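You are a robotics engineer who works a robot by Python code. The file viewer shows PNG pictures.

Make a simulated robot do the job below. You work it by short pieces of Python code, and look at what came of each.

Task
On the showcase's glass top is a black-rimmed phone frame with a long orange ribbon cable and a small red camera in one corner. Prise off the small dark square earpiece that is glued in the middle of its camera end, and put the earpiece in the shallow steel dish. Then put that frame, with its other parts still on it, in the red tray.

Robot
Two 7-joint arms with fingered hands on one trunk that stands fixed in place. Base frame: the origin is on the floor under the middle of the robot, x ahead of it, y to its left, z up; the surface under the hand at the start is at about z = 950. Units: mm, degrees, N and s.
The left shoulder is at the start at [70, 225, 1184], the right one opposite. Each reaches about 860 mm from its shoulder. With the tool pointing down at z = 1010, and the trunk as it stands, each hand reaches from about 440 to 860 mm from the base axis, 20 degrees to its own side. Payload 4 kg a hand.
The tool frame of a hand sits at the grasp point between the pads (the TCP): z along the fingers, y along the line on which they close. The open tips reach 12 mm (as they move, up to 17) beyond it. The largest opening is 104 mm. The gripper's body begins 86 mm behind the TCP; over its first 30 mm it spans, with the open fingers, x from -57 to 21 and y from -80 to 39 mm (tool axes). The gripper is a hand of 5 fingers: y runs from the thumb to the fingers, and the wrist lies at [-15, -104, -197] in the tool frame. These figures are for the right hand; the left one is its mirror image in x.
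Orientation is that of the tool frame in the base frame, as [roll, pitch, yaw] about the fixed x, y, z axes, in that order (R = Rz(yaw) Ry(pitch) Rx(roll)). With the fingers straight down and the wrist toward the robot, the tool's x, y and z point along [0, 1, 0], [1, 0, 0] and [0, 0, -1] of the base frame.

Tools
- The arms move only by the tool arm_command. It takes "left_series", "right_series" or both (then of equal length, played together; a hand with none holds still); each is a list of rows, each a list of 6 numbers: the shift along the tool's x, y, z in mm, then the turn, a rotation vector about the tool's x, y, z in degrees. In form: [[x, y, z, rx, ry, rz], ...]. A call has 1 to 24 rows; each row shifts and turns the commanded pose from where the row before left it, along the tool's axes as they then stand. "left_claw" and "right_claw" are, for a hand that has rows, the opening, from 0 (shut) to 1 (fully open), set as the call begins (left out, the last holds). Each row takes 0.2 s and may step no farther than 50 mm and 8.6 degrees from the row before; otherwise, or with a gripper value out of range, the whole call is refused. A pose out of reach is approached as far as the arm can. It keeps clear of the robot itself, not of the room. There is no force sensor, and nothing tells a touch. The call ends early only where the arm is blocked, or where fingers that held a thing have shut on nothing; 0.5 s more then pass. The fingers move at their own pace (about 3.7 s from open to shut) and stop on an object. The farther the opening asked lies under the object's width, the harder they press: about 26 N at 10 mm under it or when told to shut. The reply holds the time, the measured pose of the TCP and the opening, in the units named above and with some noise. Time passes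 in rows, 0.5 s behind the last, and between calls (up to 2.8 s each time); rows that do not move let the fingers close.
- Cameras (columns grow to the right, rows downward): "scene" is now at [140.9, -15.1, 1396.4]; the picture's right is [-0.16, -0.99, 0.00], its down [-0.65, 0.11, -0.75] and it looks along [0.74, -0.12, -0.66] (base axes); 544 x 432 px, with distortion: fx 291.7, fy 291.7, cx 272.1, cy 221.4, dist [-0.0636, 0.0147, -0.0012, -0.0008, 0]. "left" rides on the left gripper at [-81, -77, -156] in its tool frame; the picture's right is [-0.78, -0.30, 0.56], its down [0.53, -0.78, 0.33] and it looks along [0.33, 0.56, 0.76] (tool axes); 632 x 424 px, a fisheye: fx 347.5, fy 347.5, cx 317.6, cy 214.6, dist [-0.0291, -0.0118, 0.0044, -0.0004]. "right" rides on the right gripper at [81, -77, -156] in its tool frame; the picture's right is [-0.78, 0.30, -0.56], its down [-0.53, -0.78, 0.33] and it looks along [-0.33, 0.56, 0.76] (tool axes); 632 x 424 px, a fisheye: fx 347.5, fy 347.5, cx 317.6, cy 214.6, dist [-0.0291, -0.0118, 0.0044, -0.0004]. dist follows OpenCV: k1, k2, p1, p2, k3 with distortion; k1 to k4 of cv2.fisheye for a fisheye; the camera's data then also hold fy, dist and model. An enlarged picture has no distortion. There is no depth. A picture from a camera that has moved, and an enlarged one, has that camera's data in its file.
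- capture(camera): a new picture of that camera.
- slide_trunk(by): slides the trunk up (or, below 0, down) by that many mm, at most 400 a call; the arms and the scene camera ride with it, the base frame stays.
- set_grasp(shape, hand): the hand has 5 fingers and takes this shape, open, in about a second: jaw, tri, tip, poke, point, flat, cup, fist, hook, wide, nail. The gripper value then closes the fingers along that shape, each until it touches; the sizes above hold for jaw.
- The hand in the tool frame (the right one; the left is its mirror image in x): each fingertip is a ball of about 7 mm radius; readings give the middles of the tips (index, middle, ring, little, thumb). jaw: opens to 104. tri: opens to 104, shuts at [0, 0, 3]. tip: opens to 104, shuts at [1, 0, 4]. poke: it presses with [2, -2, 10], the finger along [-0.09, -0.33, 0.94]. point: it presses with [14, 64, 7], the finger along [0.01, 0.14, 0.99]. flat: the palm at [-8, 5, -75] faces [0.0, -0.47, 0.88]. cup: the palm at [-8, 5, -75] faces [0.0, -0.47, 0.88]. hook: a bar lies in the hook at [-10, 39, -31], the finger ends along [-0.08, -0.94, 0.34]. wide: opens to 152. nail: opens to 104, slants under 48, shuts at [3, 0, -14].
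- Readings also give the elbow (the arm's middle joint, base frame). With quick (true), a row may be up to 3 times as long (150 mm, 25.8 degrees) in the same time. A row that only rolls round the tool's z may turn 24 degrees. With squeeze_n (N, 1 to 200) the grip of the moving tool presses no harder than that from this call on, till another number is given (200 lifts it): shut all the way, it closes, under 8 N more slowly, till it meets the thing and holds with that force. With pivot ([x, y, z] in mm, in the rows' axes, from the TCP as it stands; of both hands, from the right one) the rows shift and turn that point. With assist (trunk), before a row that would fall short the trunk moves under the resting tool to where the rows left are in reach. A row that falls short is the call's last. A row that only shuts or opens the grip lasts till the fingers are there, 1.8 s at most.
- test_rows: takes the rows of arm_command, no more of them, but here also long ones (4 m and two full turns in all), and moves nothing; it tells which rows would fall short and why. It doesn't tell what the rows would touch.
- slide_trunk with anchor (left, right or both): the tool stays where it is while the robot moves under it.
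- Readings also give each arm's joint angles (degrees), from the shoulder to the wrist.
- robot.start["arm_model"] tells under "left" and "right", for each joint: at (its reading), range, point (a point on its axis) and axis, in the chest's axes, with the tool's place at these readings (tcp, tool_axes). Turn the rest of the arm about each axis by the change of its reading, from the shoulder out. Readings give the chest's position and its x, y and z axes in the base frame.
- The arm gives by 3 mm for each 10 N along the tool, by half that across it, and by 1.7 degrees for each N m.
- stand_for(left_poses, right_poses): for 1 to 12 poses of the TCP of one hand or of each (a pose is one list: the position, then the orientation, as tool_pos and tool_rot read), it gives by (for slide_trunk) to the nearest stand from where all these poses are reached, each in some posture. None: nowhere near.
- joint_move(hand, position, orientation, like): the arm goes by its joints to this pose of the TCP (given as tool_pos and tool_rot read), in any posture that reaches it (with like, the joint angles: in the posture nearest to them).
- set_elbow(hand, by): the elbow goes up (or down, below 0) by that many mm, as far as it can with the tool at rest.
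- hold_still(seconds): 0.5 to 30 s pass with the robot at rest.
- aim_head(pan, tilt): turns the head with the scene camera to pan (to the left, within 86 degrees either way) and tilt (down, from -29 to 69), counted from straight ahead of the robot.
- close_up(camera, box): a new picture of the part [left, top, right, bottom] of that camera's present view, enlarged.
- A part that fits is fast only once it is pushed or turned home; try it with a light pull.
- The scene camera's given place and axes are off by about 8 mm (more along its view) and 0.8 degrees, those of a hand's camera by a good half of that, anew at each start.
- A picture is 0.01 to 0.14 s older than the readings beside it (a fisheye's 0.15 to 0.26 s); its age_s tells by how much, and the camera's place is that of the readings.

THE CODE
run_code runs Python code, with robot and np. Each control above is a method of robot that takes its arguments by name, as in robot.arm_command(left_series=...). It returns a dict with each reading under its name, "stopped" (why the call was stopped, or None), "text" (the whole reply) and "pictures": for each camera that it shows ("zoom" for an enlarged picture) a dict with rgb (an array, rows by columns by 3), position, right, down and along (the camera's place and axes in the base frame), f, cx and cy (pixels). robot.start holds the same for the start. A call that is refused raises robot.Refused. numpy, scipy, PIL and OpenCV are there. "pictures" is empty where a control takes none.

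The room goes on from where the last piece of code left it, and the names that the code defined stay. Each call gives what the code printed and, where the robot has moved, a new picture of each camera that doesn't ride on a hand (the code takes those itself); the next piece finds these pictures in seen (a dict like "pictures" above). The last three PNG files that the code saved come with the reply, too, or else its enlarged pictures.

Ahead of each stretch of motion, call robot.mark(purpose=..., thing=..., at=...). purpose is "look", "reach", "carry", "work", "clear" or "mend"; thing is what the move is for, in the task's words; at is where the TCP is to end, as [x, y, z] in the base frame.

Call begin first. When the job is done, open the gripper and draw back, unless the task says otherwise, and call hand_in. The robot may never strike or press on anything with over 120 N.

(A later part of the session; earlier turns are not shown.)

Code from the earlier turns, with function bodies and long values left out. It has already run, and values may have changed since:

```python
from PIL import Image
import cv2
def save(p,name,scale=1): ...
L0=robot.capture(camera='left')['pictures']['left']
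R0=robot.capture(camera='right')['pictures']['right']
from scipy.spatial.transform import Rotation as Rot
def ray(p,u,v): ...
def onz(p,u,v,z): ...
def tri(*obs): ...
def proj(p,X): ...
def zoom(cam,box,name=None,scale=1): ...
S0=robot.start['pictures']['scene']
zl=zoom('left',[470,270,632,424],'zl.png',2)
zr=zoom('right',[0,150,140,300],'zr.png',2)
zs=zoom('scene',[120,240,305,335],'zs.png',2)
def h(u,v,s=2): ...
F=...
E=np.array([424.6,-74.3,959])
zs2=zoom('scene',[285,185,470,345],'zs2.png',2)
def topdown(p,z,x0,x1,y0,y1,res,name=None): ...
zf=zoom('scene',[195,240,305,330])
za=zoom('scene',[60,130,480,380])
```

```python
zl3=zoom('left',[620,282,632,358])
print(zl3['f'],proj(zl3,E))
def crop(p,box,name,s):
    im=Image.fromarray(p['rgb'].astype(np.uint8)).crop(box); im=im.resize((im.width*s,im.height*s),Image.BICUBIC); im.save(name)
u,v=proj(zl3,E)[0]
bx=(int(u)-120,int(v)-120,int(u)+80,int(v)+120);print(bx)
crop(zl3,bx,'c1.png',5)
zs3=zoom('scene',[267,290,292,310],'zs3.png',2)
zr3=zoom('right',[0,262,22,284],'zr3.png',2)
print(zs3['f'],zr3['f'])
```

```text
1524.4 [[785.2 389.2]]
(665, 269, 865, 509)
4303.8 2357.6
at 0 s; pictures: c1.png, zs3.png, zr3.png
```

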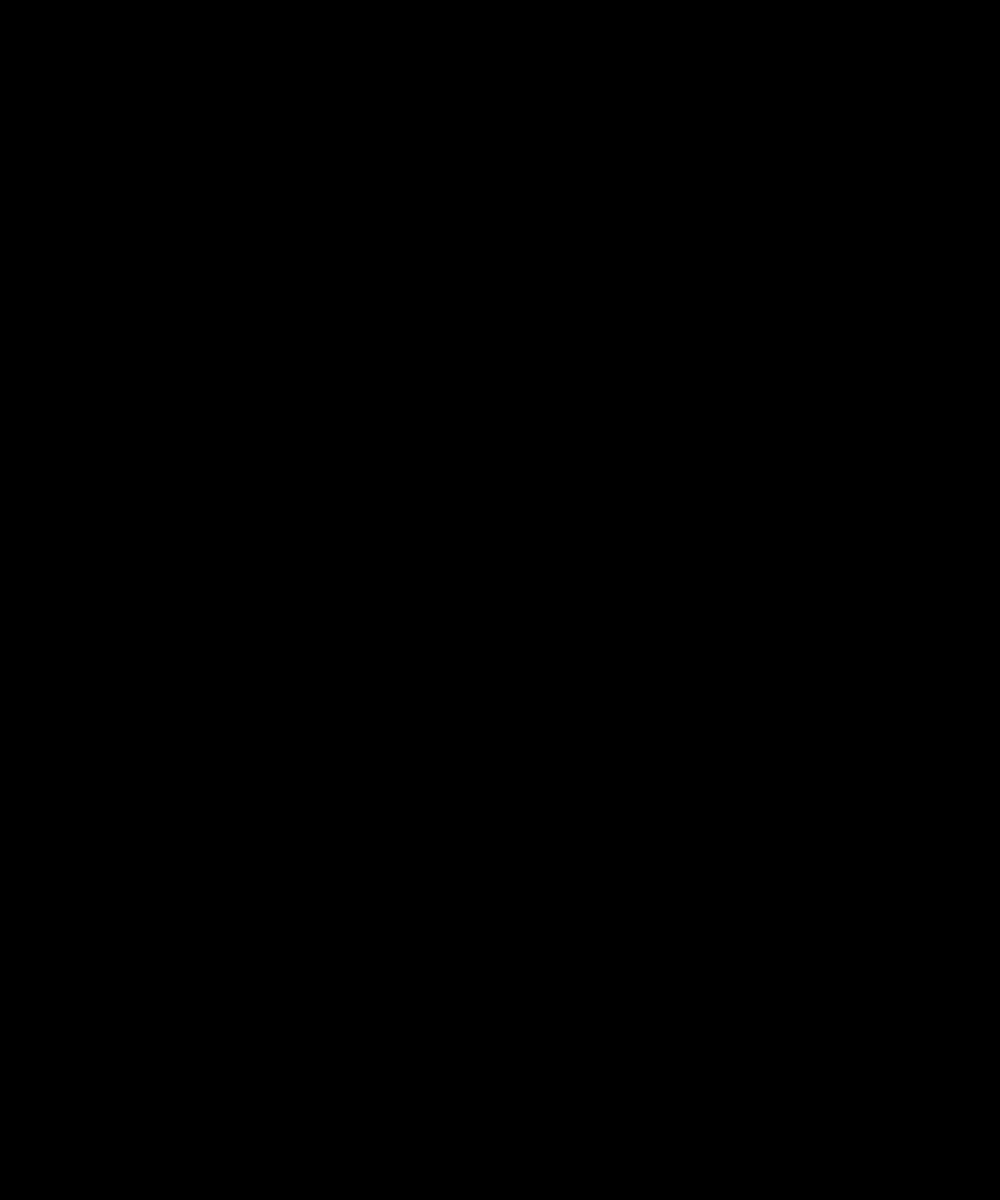

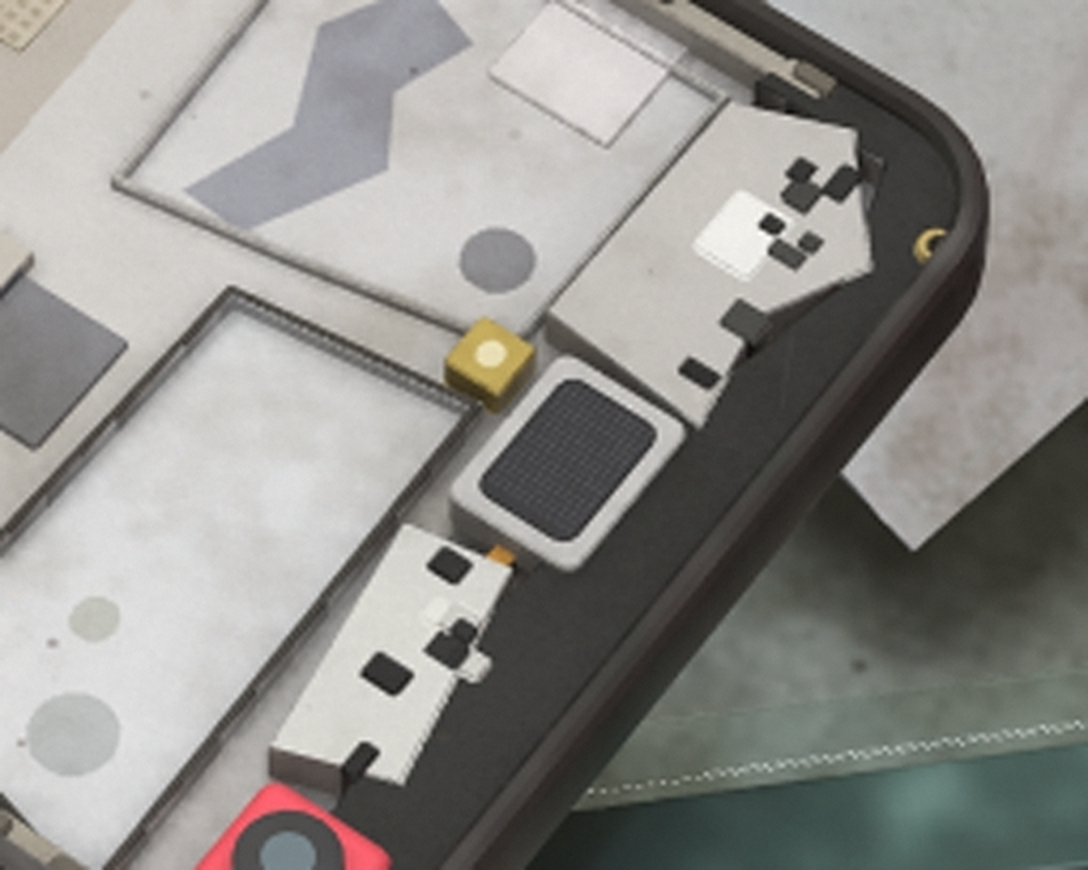

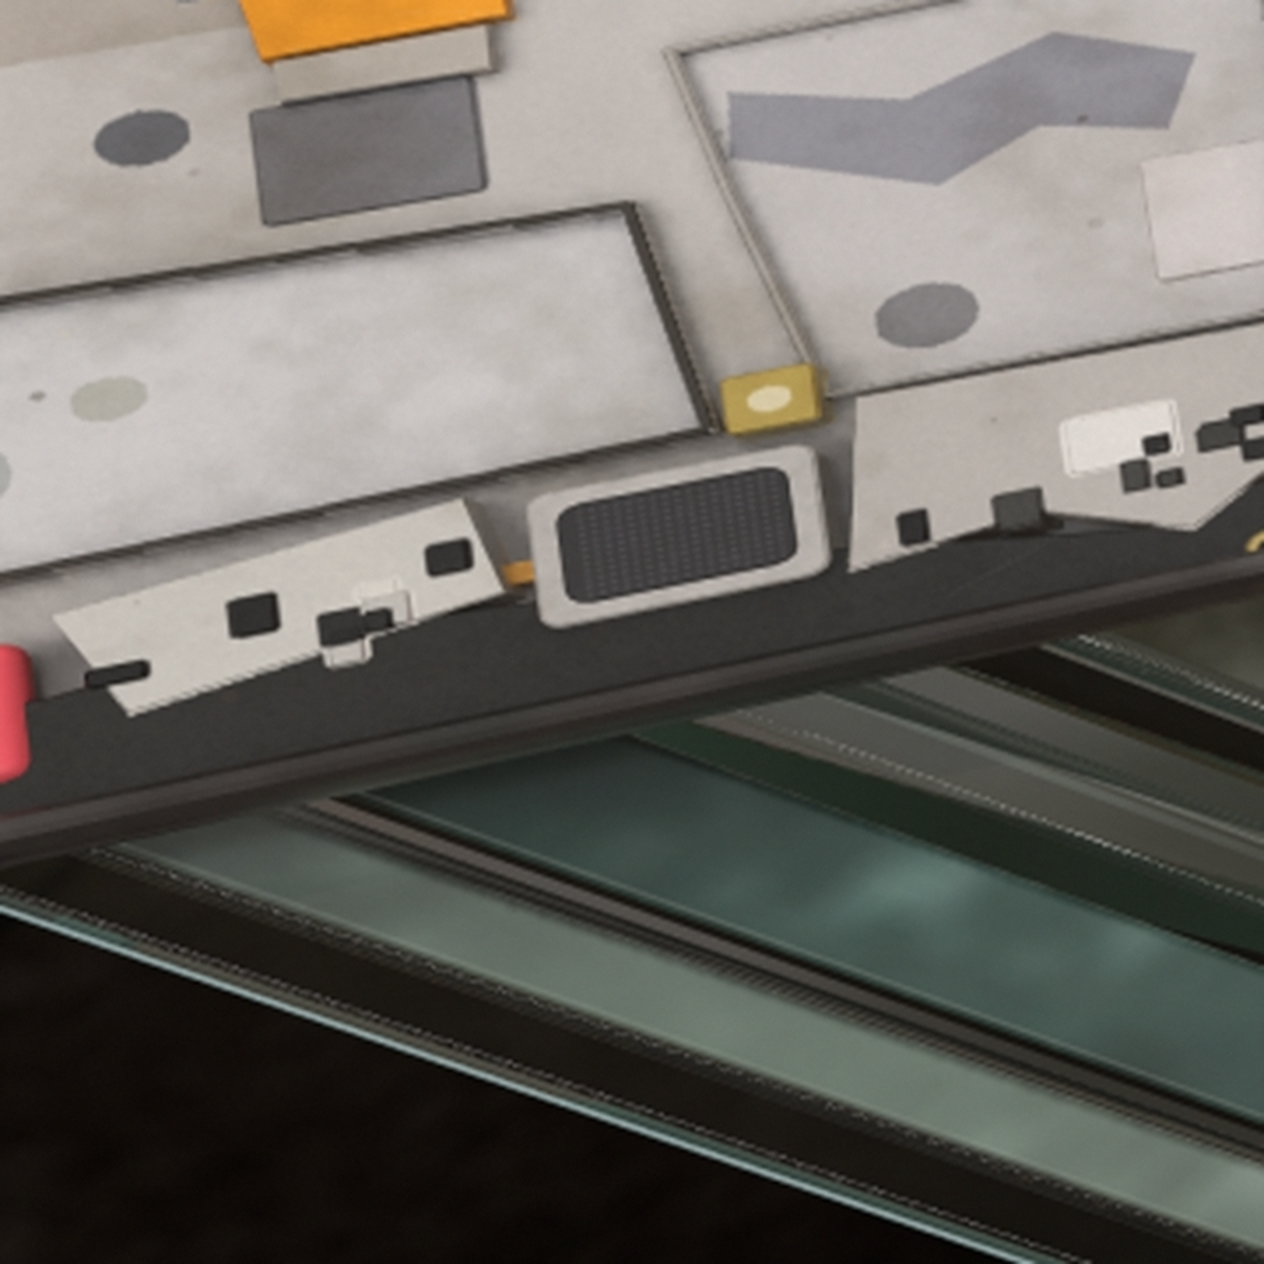

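```python
G={'ear':((568,460),(677,535)),'gold':((490,354),(768,398)),'greyc':((498,261),(926,314)),'greenc':((94,619),(109,398)),'speck':((52,642),(37,396)),'speck2':((414,70),(1082,118)),
'chipA':((449,565),(448,556)),'chipB':((387,672),(253,614)),'chipC':((698,372),(913,526)),'pc1':((404,524),(464,499)),'pc2':((549,311),(857,398)),'pc3':((700,425),(849,573)),
'pu1':((185,190),(729,92)),'pu2':((246,229),(730,158)),'pu3':((388,167),(938,184))}
for k,(a,b) in G.items(): print(k,tri((zs3,*h(*a)),(zr3,*h(*b))))
def P(x,y,z,psi): return [x,y,z,180,0,90+psi]
for name,kw in [('R ear',dict(right_poses=[P(424,-75,950,45),P(424,-75,1020,45)])),
 ('R dish',dict(right_poses=[P(460,130,955,55),P(460,130,1020,55)])),
 ('R frame',dict(right_poses=[P(472,-24,960,-45),P(472,-24,1050,-45)])),
 ('R tray',dict(right_poses=[P(485,-240,962,-55),P(485,-240,1050,-55)])),
 ('L frame',dict(left_poses=[P(490,-8,960,-45),P(490,-8,1050,-45)])),
 ('L tray',dict(left_poses=[P(500,-235,962,-75),P(500,-235,1050,-75)])),
 ]:
    r=robot.stand_for(**kw); print(name,r['text'])
```

```text
ear (array([427. , -74.1, 954.4]), array([3.4, 3.4]))
gold (array([435.9, -71.1, 952.9]), array([3.4, 3.4]))
greyc (array([443.7, -72.9, 951. ]), array([3.5, 3.5]))
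greenc (array([423.3, -45.4, 950.2]), array([3., 3.]))
speck (array([422.1, -42.8, 950.2]), array([3., 3.]))
speck2 (array([457.9, -70.3, 951.4]), array([3.3, 3.3]))
chipA (array([421.6, -66.1, 953.5]), array([3.4, 3.4]))
chipB (array([415.2, -61.3, 953.5]), array([3.3, 3.3]))
chipC (array([432. , -82.9, 954. ]), array([3.5, 3.5]))
pc1 (array([424.8, -64. , 953.3]), array([3.3, 3.3]))
pc2 (array([437.7, -75. , 953.9]), array([3.4, 3.4]))
pc3 (array([428.3, -82.3, 954. ]), array([3.5, 3.5]))
pu1 (array([451.6, -55.1, 951.1]), array([3.2, 3.2]))
pu2 (array([448. , -58.3, 951.4]), array([3.2, 3.2]))
pu3 (array([451.1, -67.6, 951.4]), array([3.3, 3.3]))
R ear by: 0.0
R dish by: 0.0
R frame by: 0.0
R tray by: 0.0
L frame by: 0.0
L tray by: 0.0
at 0 s; pictures: scene
```

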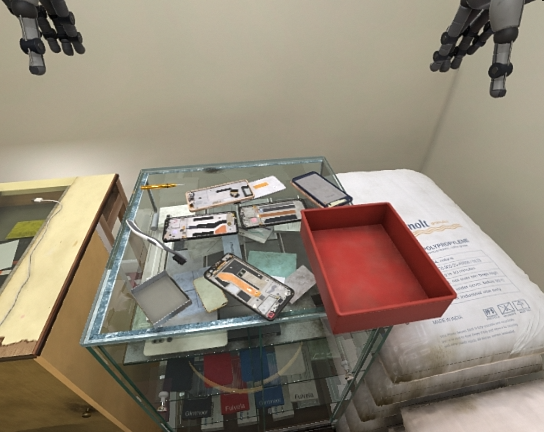

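```python
from scipy.spatial.transform import Slerp
def RR(psi): return Rot.from_euler('xyz',[180,0,90+psi],degrees=True)
st=robot.start
cmd={s:(np.array(st[s+'_tool_pos'],float),Rot.from_euler('xyz',st[s+'_tool_rot'],degrees=True)) for s in('left','right')}
def rows_from(start,poses):
    p,R=start;out=[]
    for q,Q in poses:
        q=np.array(q,float)
        out.append([float(x) for x in np.r_[R.inv().apply(q-p),(R.inv()*Q).as_rotvec(degrees=True)]]);p,R=q,Q
    return out
def test(side,poses):
    r=robot.test_rows(**{side+'_series':rows_from(cmd[side],poses)}); print(side,r['text']); return r
r=test('right',[((424,-75,1030),RR(45)),((424,-75,950),RR(45)),((424,-75,1000),RR(45)),((460,130,1000),RR(55)),((460,130,950),RR(55)),((460,130,1010),RR(55)),((472,-24,1010),RR(-45)),((472,-24,960),RR(-45)),((472,-24,1050),RR(-45)),((485,-240,1050),RR(-60)),((485,-240,962),RR(-60))])
print(r.keys())
r=test('left',[((490,-8,1030),RR(-45)),((490,-8,960),RR(-45)),((490,-8,1050),RR(-45)),((500,-235,1050),RR(-75)),((500,-235,962),RR(-75))])
```

```text
right every row is in reach
right fingertips at the last pose, as now bent (base frame): [[519.0, -287.0, 959.0], [505.0, -296.0, 958.0], [490.0, -305.0, 962.0], [476.0, -311.0, 981.0], [456.0, -189.0, 960.0]]
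dict_keys(['stopped', 'text', 'every row is in reach', 'right fingertips at the last pose, as now bent (base frame)', 'pictures'])
left every row is in reach
left fingertips at the last pose, as now bent (base frame): [[509.0, -294.0, 960.0], [525.0, -290.0, 959.0], [542.0, -287.0, 963.0], [556.0, -280.0, 982.0], [484.0, -179.0, 961.0]]
at 0 s; pictures: scene
```

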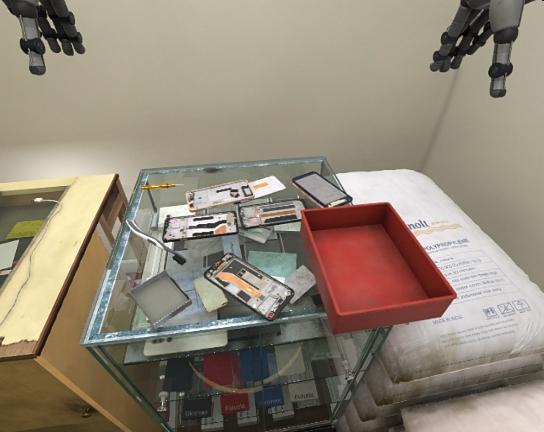

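```python
A=np.array([np.cos(np.radians(45)),np.sin(np.radians(45)),0]);B=np.array([-A[1],A[0],0]);Z=np.array([0,0,1.])
def show(r,sides=('left','right')):
    print('t',r.get('time_s'),'stopped',r['stopped'])
    for s in sides:
        print(s,r[s+'_tool_pos'],r[s+'_tool_rot'],'w',r[s+'_gripper_width'],'cmd',cmd[s][0]);print('   tips',r[s+'_fingertips']);print('   q',r[s+'_joint angles'],'elbow',r[s+'_elbow'])
    print('chest',r['chest position'])
robot.mark(purpose='reach',thing='earpiece',at=[424,-75,1000])
r=robot.set_grasp(shape='nail',hand='right');print(r['text'])
Lp=np.array([424,-75,0])+92*A
lr=rows_from(cmd['left'],[(Lp+1000*Z,RR(-55)),(Lp+963*Z,RR(-55))])
rr=rows_from(cmd['right'],[((424,-75,1000),RR(45)),((424,-75,950),RR(45))])
print(robot.test_rows(left_series=lr,right_series=rr)['text'])
R1=robot.capture(camera='right')['pictures']['right'];save(R1,'R1.png',1.5)
```

```text
time_s: 0.9
left_tool_pos: [602.2, 198.2, 1307.1]
left_tool_rot: [-179.9, -0.1, 90.0]
left_gripper_width: 103.6
left_shape: jaw
left_fingertips: [[-6.0, 58.1, 2.9], [10.8, 59.0, 4.0], [28.1, 59.9, 0.2], [43.2, 57.5, -19.5], [-0.3, -59.0, 2.2]]
left_joint angles: [104.1, 27.2, -48.8, 74.5, 60.5, -111.3, 34.2]
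left_elbow: [357.1, 362.6, 1272.5]
right_tool_pos: [511.5, -325.8, 1287.5]
right_tool_rot: [180.0, 0.0, 90.0]
right_gripper_width: 103.1
right_shape: nail
right_fingertips: [[0.8, 57.3, 2.7], [-8.7, -3.3, -42.3], [-25.3, -8.4, -49.7], [-37.1, -9.0, -56.2], [0.4, -58.6, 2.5]]
right_joint angles: [102.6, 53.2, -48.3, 93.9, -103.9, 112.0, -147.3]
right_elbow: [273.4, -481.3, 1242.2]
trunk travel left (down, up): [-679.0, 261.0]
chest position: [0.8, -0.2, 1183.8]
chest axes: [[1.0, 0.0001, -0.0001], [-0.0001, 1.0, 0.0001], [0.0001, -0.0001, 1.0]]
head pan, tilt: [-9.4, 41.4]
every row is in reach
left fingertips at the last pose, as now bent (base frame): [[517.0, -62.0, 961.0], [531.0, -53.0, 960.0], [546.0, -44.0, 964.0], [556.0, -33.0, 983.0], [455.0, 37.0, 961.0]]
right fingertips at the last pose, as now bent (base frame): [[464.0, -33.0, 947.0], [428.0, -84.0, 992.0], [436.0, -98.0, 1000.0], [444.0, -107.0, 1006.0], [382.0, -116.0, 948.0]]
at 1 s; pictures: scene, R1.png
```

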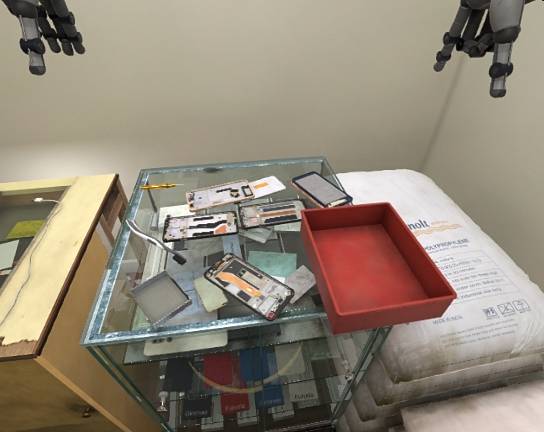

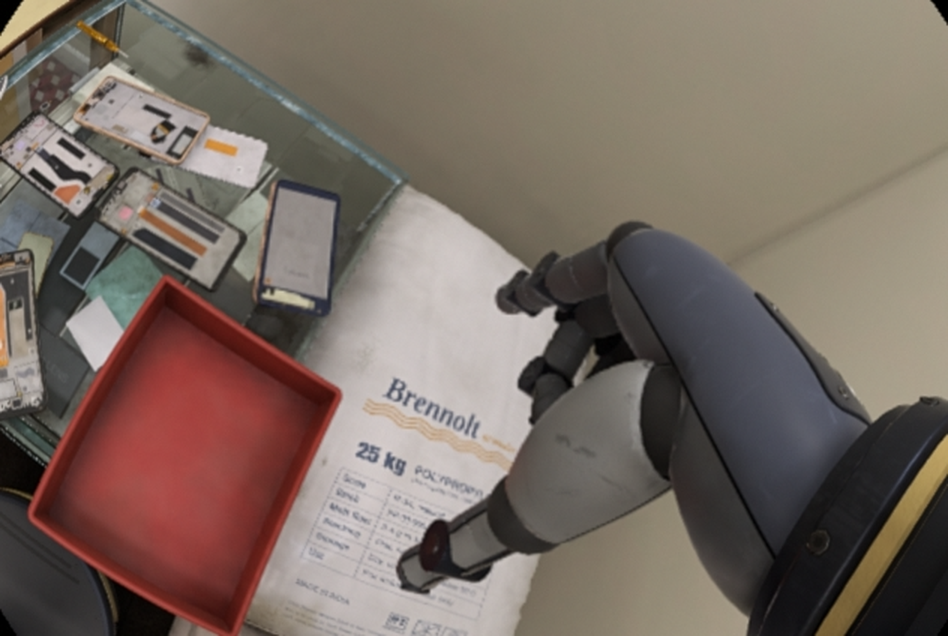

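```python
def ease(n):
    t=np.arange(1,n+1)/n; return 0.5-0.5*np.cos(np.pi*t)
def line(side,p1,R1,n,prof=None):
    p0,R0_=cmd[side]; s=ease(n) if prof is None else prof
    sl=Slerp([0,1],Rot.concatenate([R0_,R1]))
    return [(p0+(np.array(p1,float)-p0)*k,sl(min(k,1.0))) for k in s]
def go(left=None,right=None,**kw):
    global last
    if left is not None: kw['left_series']=rows_from(cmd['left'],left)
    if right is not None: kw['right_series']=rows_from(cmd['right'],right)
    r=robot.arm_command(**kw); last=r
    if left is not None: cmd['left']=(np.array(left[-1][0],float),left[-1][1])
    if right is not None: cmd['right']=(np.array(right[-1][0],float),right[-1][1])
    if r['stopped']: print(r['text'])
    return r
def tipsW(r,s):
    return Rot.from_euler('xyz',r[s+'_tool_rot'],degrees=True).apply(r[s+'_fingertips'])+r[s+'_tool_pos']
robot.mark(purpose='reach',thing='earpiece (right hand) and phone frame (left hand, to hold it)',at=[424,-75,990])
r=go(left=line('left',Lp+1000*Z,RR(-55),15),right=line('right',(424,-75,990),RR(45),15),left_claw=0.24,right_claw=0.19)
show(r); print(r['pictures'].keys())
L1=robot.capture(camera='left')['pictures']['left'];save(L1,'L1.png',1.5)
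R1=robot.capture(camera='right')['pictures']['right'];save(R1,'R1.png',1.5)
```

```text
t 4.4 stopped None
left [489.3, -12.2, 1000.0] [-179.8, 0.1, 34.8] w 24.1 cmd [ 489.1   -9.9 1000. ]
   tips [[-6.3, 20.3, 4.4], [11.6, 18.8, 3.9], [27.1, 20.2, 0.4], [42.7, 22.4, -12.5], [0.1, -20.3, 4.3]]
   q [72.0, 28.3, -66.4, 110.5, 66.2, -74.6, 21.8] elbow [356.7, 364.8, 1100.8]
right [422.3, -74.8, 990.7] [-179.9, -0.1, 134.7] w 19.7 cmd [424. -75. 990.]
   tips [[3.0, 17.4, -14.1], [-9.1, -4.4, -46.9], [-24.9, -6.8, -55.0], [-36.7, -8.0, -61.5], [2.0, -16.5, -15.2]]
   q [72.7, 47.4, -70.2, 132.2, -116.5, 73.4, -141.7] elbow [299.1, -455.4, 1122.0]
chest [0.7, -0.2, 1184.3]
dict_keys([])
at 4 s; pictures: scene, L1.png, R1.png
```

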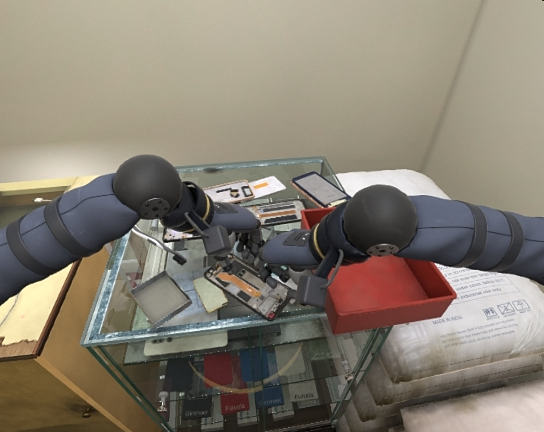

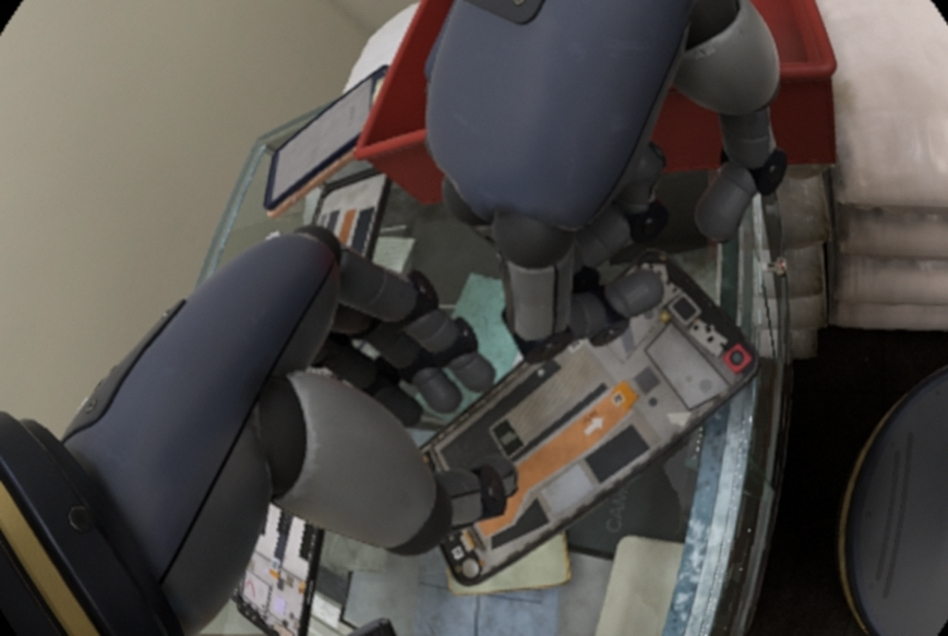

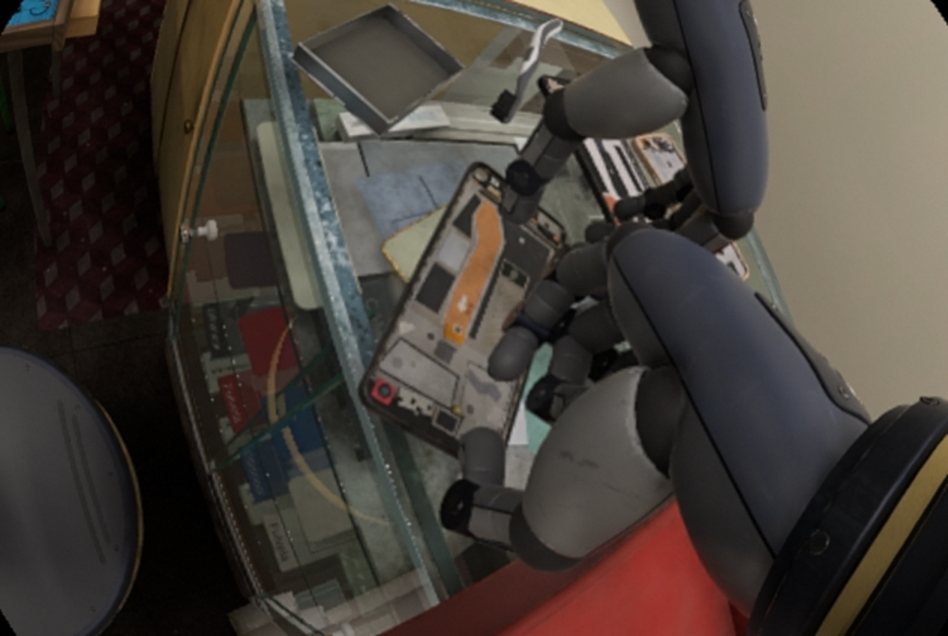

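```python
c=robot.capture(camera='left');print(c.keys());print(c['text'])
zl4=zoom('left',[385,105,535,265],'zl4.png',2)
zr4=zoom('right',[235,205,385,355],'zr4.png',2)
zs4=zoom('scene',[200,235,310,330],'zs4.png',2)
for p in (L1,zl4,R1,zr4,zs4): print({k:(np.round(v,4).tolist() if isinstance(v,np.ndarray) else v) for k,v in p.items() if k!='rgb'})
```

```text
dict_keys(['stopped', 'text', 'taken', 'pictures'])
taken
{'position': [378.4, 4.8, 1154.8], 'right': [-0.8069, -0.2029, -0.5546], 'down': [-0.0084, 0.9429, -0.3328], 'along': [0.5905, -0.2639, -0.7626], 'f': 347.5, 'cx': 317.6, 'cy': 214.6, 'fy': 347.5, 'dist': [-0.0291, -0.0118, 0.0044, -0.0004], 'model': 'fisheye', 'age_s': 0.241}
{'position': [378.4, 4.8, 1154.8], 'right': [-0.8069, -0.2029, -0.5546], 'down': [-0.0084, 0.9429, -0.3328], 'along': [0.5905, -0.2639, -0.7626], 'f': 1099.2, 'cx': -216.8, 'cy': 435.2, 'age_s': 0.241}
{'position': [309.0, -70.7, 1146.9], 'right': [0.7576, -0.3414, 0.5564], 'down': [-0.1745, -0.9272, -0.3314], 'along': [0.629, 0.154, -0.762], 'f': 347.5, 'cx': 317.6, 'cy': 214.6, 'fy': 347.5, 'dist': [-0.0291, -0.0118, 0.0044, -0.0004], 'model': 'fisheye', 'age_s': 0.192}
{'position': [309.0, -70.7, 1146.9], 'right': [0.7576, -0.3414, 0.5564], 'down': [-0.1745, -0.9272, -0.3314], 'along': [0.629, 0.154, -0.762], 'f': 1349.8, 'cx': 349.0, 'cy': 37.8, 'age_s': 0.192}
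{'position': [140.8, -15.1, 1396.8], 'right': [-0.1629, -0.9866, -0.0001], 'down': [-0.6529, 0.1079, -0.7497], 'along': [0.7397, -0.1221, -0.6617], 'f': 1315.9, 'cx': 350.0, 'cy': -61.5, 'age_s': 0.034}
at 4 s; pictures: zl4.png, zr4.png, zs4.png
```

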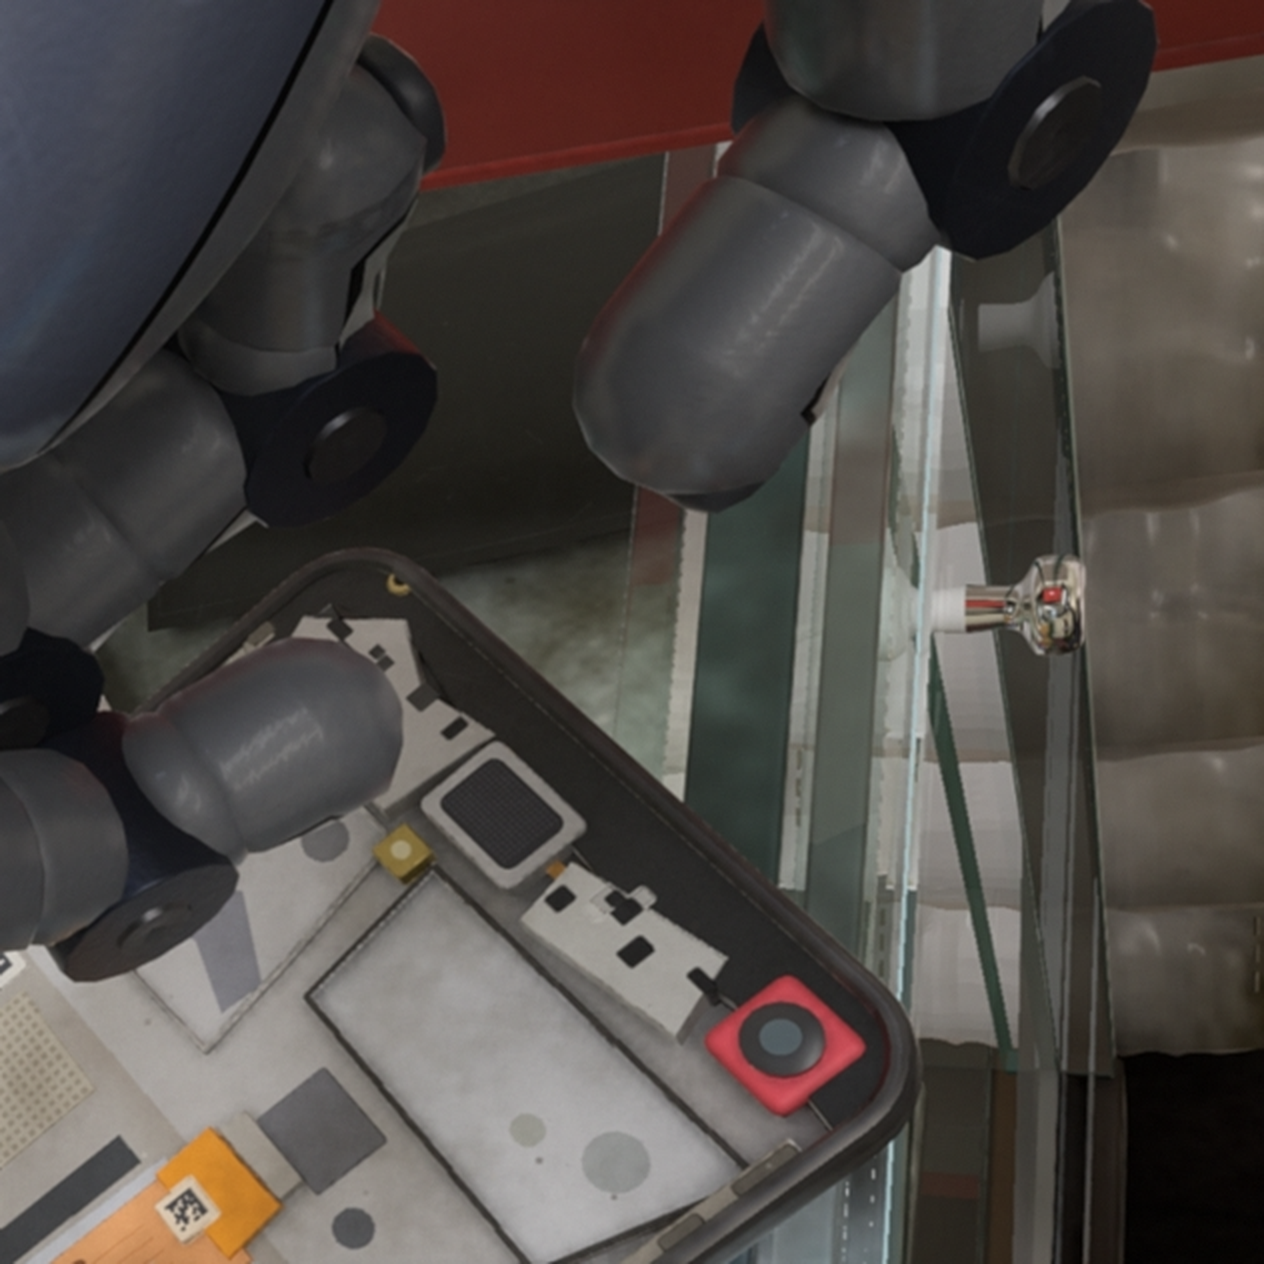

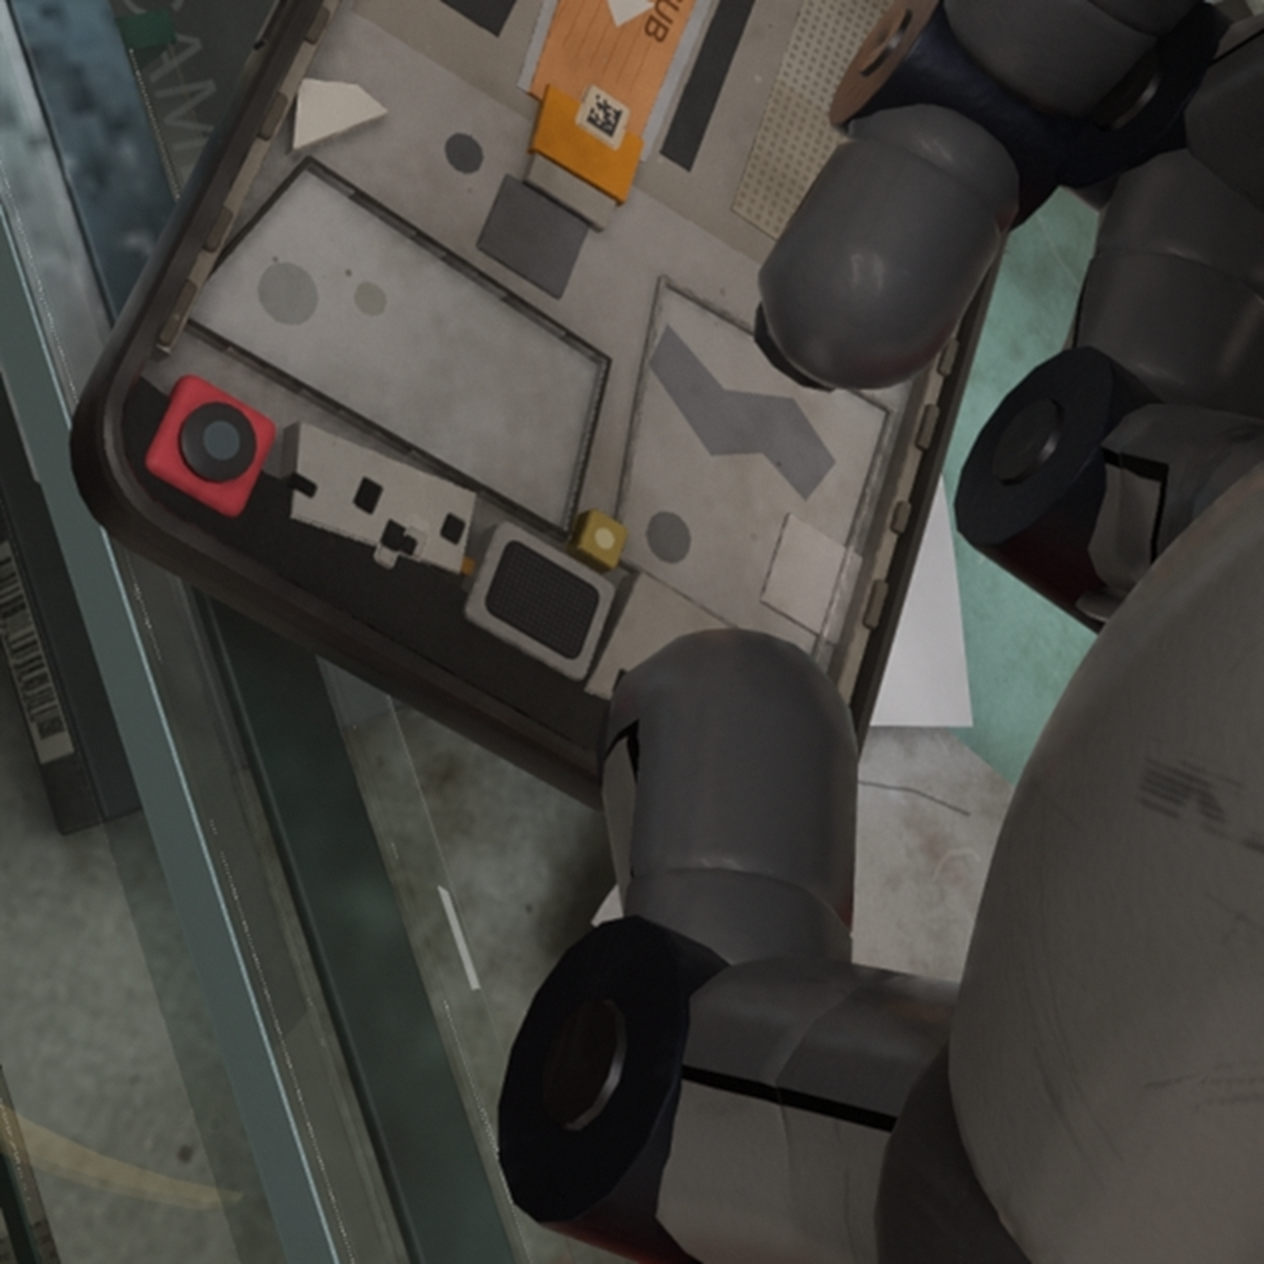

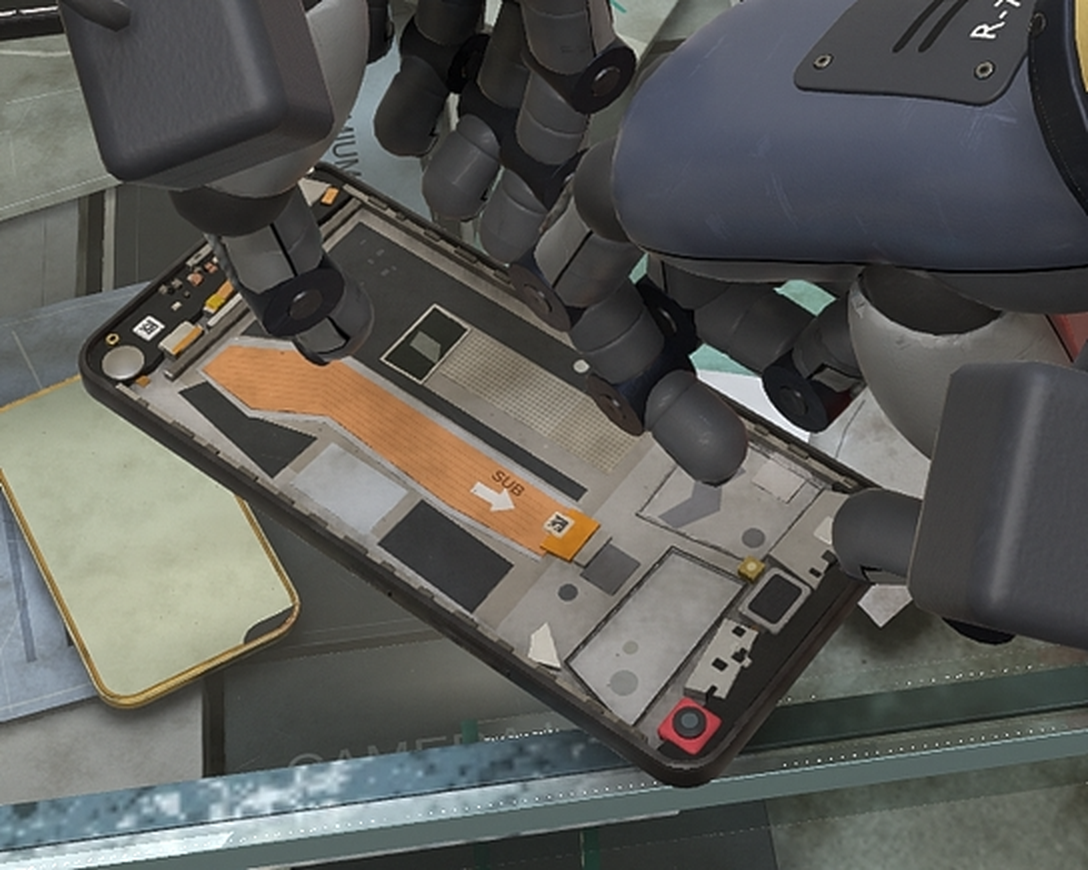

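```python
from scipy.optimize import least_squares
OBS=[]  # (cam, view, pic, name, u, v, sigma_px)
def add(cam,view,p,d,s=2,sig=1.0):
    for k,uv in d.items():
        if uv is not None: OBS.append((cam,view,p,k,*h(*uv,s),sig))
for i,(cam,p) in enumerate((('L',zl),('R',zr),('S',zs))): add(cam,cam+'0',p,{k:v[i] for k,v in F.items()})
for i,(cam,p) in enumerate((('S',zs3),('R',zr3))): add(cam,cam+'0',p,{k:v[i] for k,v in G.items()})
add('S','S0',zs2,{'tFL':(128,143),'tFR':(583,101),'tNL':(330,688)},sig=2)
add('R','R0',R0,{'tFL':(166,280),'tFR':(338,393),'tNL':(33,515),'cFR':(407,181)},1.5,2)
add('R','R0',zr,{'tFL':(1086,420)},sig=3)
add('S','S0',S0,{'cFL':(141,170),'cFR':(325,156),'cNL':(81,345)},1,1.5)
add('L','L0',L0,{'cFL':(530,265),'cFR':(848,52)},1.5,1.5)
add('L','L0',zl,{'cNL':(277,497)},sig=2)
add('L','L1',zl4,{'ear':(501,813),'gold':(401,849),'greenc':(528,1130),'speck':(539,1160),'chipA':(560,898),'chipB':(636,951),'chipC':(455,727),'pc1':(521,917),'pc3':(494,735),'cam':(780,1037),'qro':(187,1209),'bigc':(616,1162),'darkc':(353,1227),'pu1':(223,1012),'pu2':(260,982)})
add('R','R1',zr4,{'ear':(542,599),'gold':(604,538),'greenc':(370,298),'speck':(348,272),'chipA':(453,528),'chipB':(367,495),'pc1':(476,493),'cam':(221,439),'qro':(603,116),'bigc':(288,293),'darkc':(463,153),'pu1':(669,325),'pu2':(650,364),'pu3':(712,455),'greyc':(668,537),'speck2':(780,464)})
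add('S','S0',zs4,{'ear':(775,598),'gold':(751,566),'greenc':(631,647),'bigc':(623,683),'darkc':(568,592),'cam':(689,718),'greyc':(753,538),'qro':(559,524),'motor':(123,361)})
add('L','L1',zl4,{'thumb1':(681,390),'index1':(317,726)},sig=2)
add('R','R1',zr4,{'thumb1':(732,754),'index1':(859,290)},sig=2)
add('S','S0',zs4,{'thumb1':(879,536),'index1':(706,442)},sig=1.5)
add('R','R1',R1,{'dishA':(391,4),'dishB':(464,67),'dishC':(386,123),'dishD':(299,42)},1.5,1) if False else None
add('L','L1',L1,{'motor':(471,568)},1.5,1)
tw=tipsW(last,'right')
KNOWN={'index1':tw[0],'thumb1':tw[4]}
def corr(p,m,vw=None):
    Rm=np.stack([p['right'],p['down'],p['along']],1)
    q={k:v for k,v in p.items()}
    Rn=Rm@Rot.from_rotvec(m[3:],degrees=True).as_matrix(); pos=np.array(p['position'])+Rm@m[:3]
    if vw is not None:
        Rn=Rot.from_rotvec(vw[3:],degrees=True).as_matrix()@Rn; pos=pos+vw[:3]
    q['position']=pos;q['right'],q['down'],q['along']=Rn.T
    return q
def BA():
    global MOUNT,VIEW,PT
    names=sorted({o[3] for o in OBS}); views=sorted({o[1] for o in OBS})
    X0=[tri(*[(o[2],o[4],o[5]) for o in OBS if o[3]==n])[0] if n not in KNOWN else KNOWN[n] for n in names]
    loc=[]
    for o in OBS:
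        p=o[2];Rm=np.stack([p['right'],p['down'],p['along']],1);loc.append((Rm,Rm.T@ray(p,o[4],o[5])[1]))
    Rms=np.array([l[0] for l in loc]);D=np.array([l[1] for l in loc]);POS=np.array([o[2]['position'] for o in OBS])
    ci=np.array(['LRS'.index(o[0]) for o in OBS]);vi=np.array([views.index(o[1]) for o in OBS]);ni=np.array([names.index(o[3]) for o in OBS])
    W=np.array([o[2]['f']/o[6] for o in OBS])
    def unpack(x): return x[:18].reshape(3,6),x[18:18+6*len(views)].reshape(-1,6),x[18+6*len(views):].reshape(-1,3)
    def res(x,detail=False):
        m,v,X=unpack(x)
        d=Rot.from_rotvec(v[vi,3:],degrees=True).apply(np.einsum('nij,nj->ni',Rms,Rot.from_rotvec(m[ci,3:],degrees=True).apply(D)))
        pos=POS+np.einsum('nij,nj->ni',Rms,m[ci,:3])+v[vi,:3]
        e=X[ni]-pos;e/=np.linalg.norm(e,axis=1)[:,None]
        rr=(e-d/np.linalg.norm(d,axis=1)[:,None])*W[:,None]
        if detail: return np.linalg.norm(rr,axis=1)
        pri=np.array([[3,3,4,.35,.35,.35]]*2+[[5,5,8,.6,.6,.6]])
        return np.r_[rr.ravel(),(m/pri).ravel(),(v/np.array([.4,.4,.4,.08,.08,.08])).ravel(),np.ravel([(X[names.index(k)]-q)/0.6 for k,q in KNOWN.items()])]
    s=least_squares(res,np.r_[np.zeros(18+6*len(views)),np.ravel(X0)],loss='soft_l1',f_scale=2)
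    m,v,X=unpack(s.x);MOUNT=dict(zip('LRS',m));VIEW=dict(zip(views,v));PT=dict(zip(names,X))
    e=res(s.x,True);print('rms',e.mean(),[(OBS[i][1],OBS[i][3],round(e[i],1)) for i in np.argsort(-e)[:8]])
    with np.printoptions(precision=2): print(MOUNT);print(VIEW)
BA()
for k,v in PT.items(): print(k,v,KNOWN.get(k,''))
```

```text
rms 0.3621980764985292 [('S0', 'index1', np.float64(1.9)), ('L1', 'index1', np.float64(1.8)), ('S0', 'cam', np.float64(1.2)), ('S0', 'thumb1', np.float64(1.0)), ('L1', 'pc1', np.float64(1.0)), ('R0', 'cFR', np.float64(1.0)), ('L1', 'thumb1', np.float64(1.0)), ('S0', 'ear', np.float64(0.9))]
{'L': array([ 0.02, -1.09,  4.64,  0.29, -0.29, -0.27]), 'R': array([ 0.53,  1.23,  2.11,  0.08, -0.05,  0.24]), 'S': array([-2.51,  2.04, 16.83,  0.42, -0.33, -0.36])}
{'L0': array([ 0.12,  0.02, -0.04,  0.01, -0.04,  0.01]), 'L1': array([-0.06,  0.06,  0.01,  0.  ,  0.02, -0.  ]), 'R0': array([ 0.01, -0.  ,  0.04,  0.  , -0.01, -0.  ]), 'R1': array([ 0.01, -0.02, -0.06,  0.  ,  0.01, -0.  ]), 'S0': array([ 0.02,  0.01, -0.03, -0.  , -0.01,  0.01])}
bigc [419.9 -42.3 953.6] 
cFL [934.  245.4 946.2] 
cFR [ 926.2 -298.4  946.1] 
cNL [401.5 248.9 947.7] 
cam [407.7 -52.6 958.3] 
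chipA [425.5 -64.7 956.6] 
chipB [419.1 -60.1 956.7] 
chipC [435.9 -81.2 956.6] 
d1 [520.4   6.9 954.1] 
d2 [494.  -43.4 953.7] 
darkc [440.8 -34.5 953.5] 
dishA [524.1 128.8 964.6] 
dishB [452.2  77.2 964.6] 
dishC [412.3 133.7 963.8] 
dishD [484.8 184.9 964. ] 
ear [430.9 -72.6 957.2] 
g2 [646.9   4.6 954.8] 
gold [439.8 -69.6 955.5] 
greenc [427.1 -44.5 953.6] 
greyc [447.4 -71.4 953.4] 
index1 [ 432.1  -60.4 1005.5] [ 432.6  -60.4 1004.8]
motor [507.4  49.1 956.6] 
pc1 [428.6 -62.7 956.5] 
pc2 [441.5 -73.4 956.4] 
pc3 [432.4 -80.6 956.5] 
pink [653.5 -50.7 952.7] 
pu1 [455.2 -53.8 953.5] 
pu2 [451.7 -56.9 953.8] 
pu3 [454.8 -66.  953.7] 
q2 [631.    2.8 953.2] 
qro [455.6 -34.4 954.7] 
qrw [480.3 -57.4 953.5] 
speck [425.9 -42.  953.6] 
speck2 [461.6 -68.7 953.5] 
tFL [ 599.9 -146.9 1008.7] 
tFR [ 597.6 -333.8 1009.2] 
tNL [ 362.4 -147.4 1006.4] 
thumb1 [ 409.4  -85.2 1005.4] [ 409.2  -85.  1005.9]
at 4 s; pictures: none, as the robot has not moved
```

```python
def C(p,cam,view=None): return corr(p,MOUNT[cam],VIEW.get(view))
zl5=zoom('left',[425,175,490,240]);zr5=zoom('right',[268,248,328,308])
a=topdown(C(zl5,'L','L1'),957.2,410,450,-93,-53,0.07)
b=topdown(C(zr5,'R','R1'),957.2,410,450,-93,-53,0.07)
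im=np.hstack([a,b]).astype(float);Image.fromarray((255*(im/255)**0.6).astype(np.uint8)).save('td.png')
topdown(C(zf,'S','S0'),956,380,580,-125,85,0.2,'td2.png')
zt=zoom('right',[300,215,360,315]);Image.fromarray((255*(zt['rgb']/255.)**0.6).astype(np.uint8)).resize((1264,1264),Image.BICUBIC).save('zt.png')
```

```text
at 4 s; pictures: td.png, td2.png, zt.png
```

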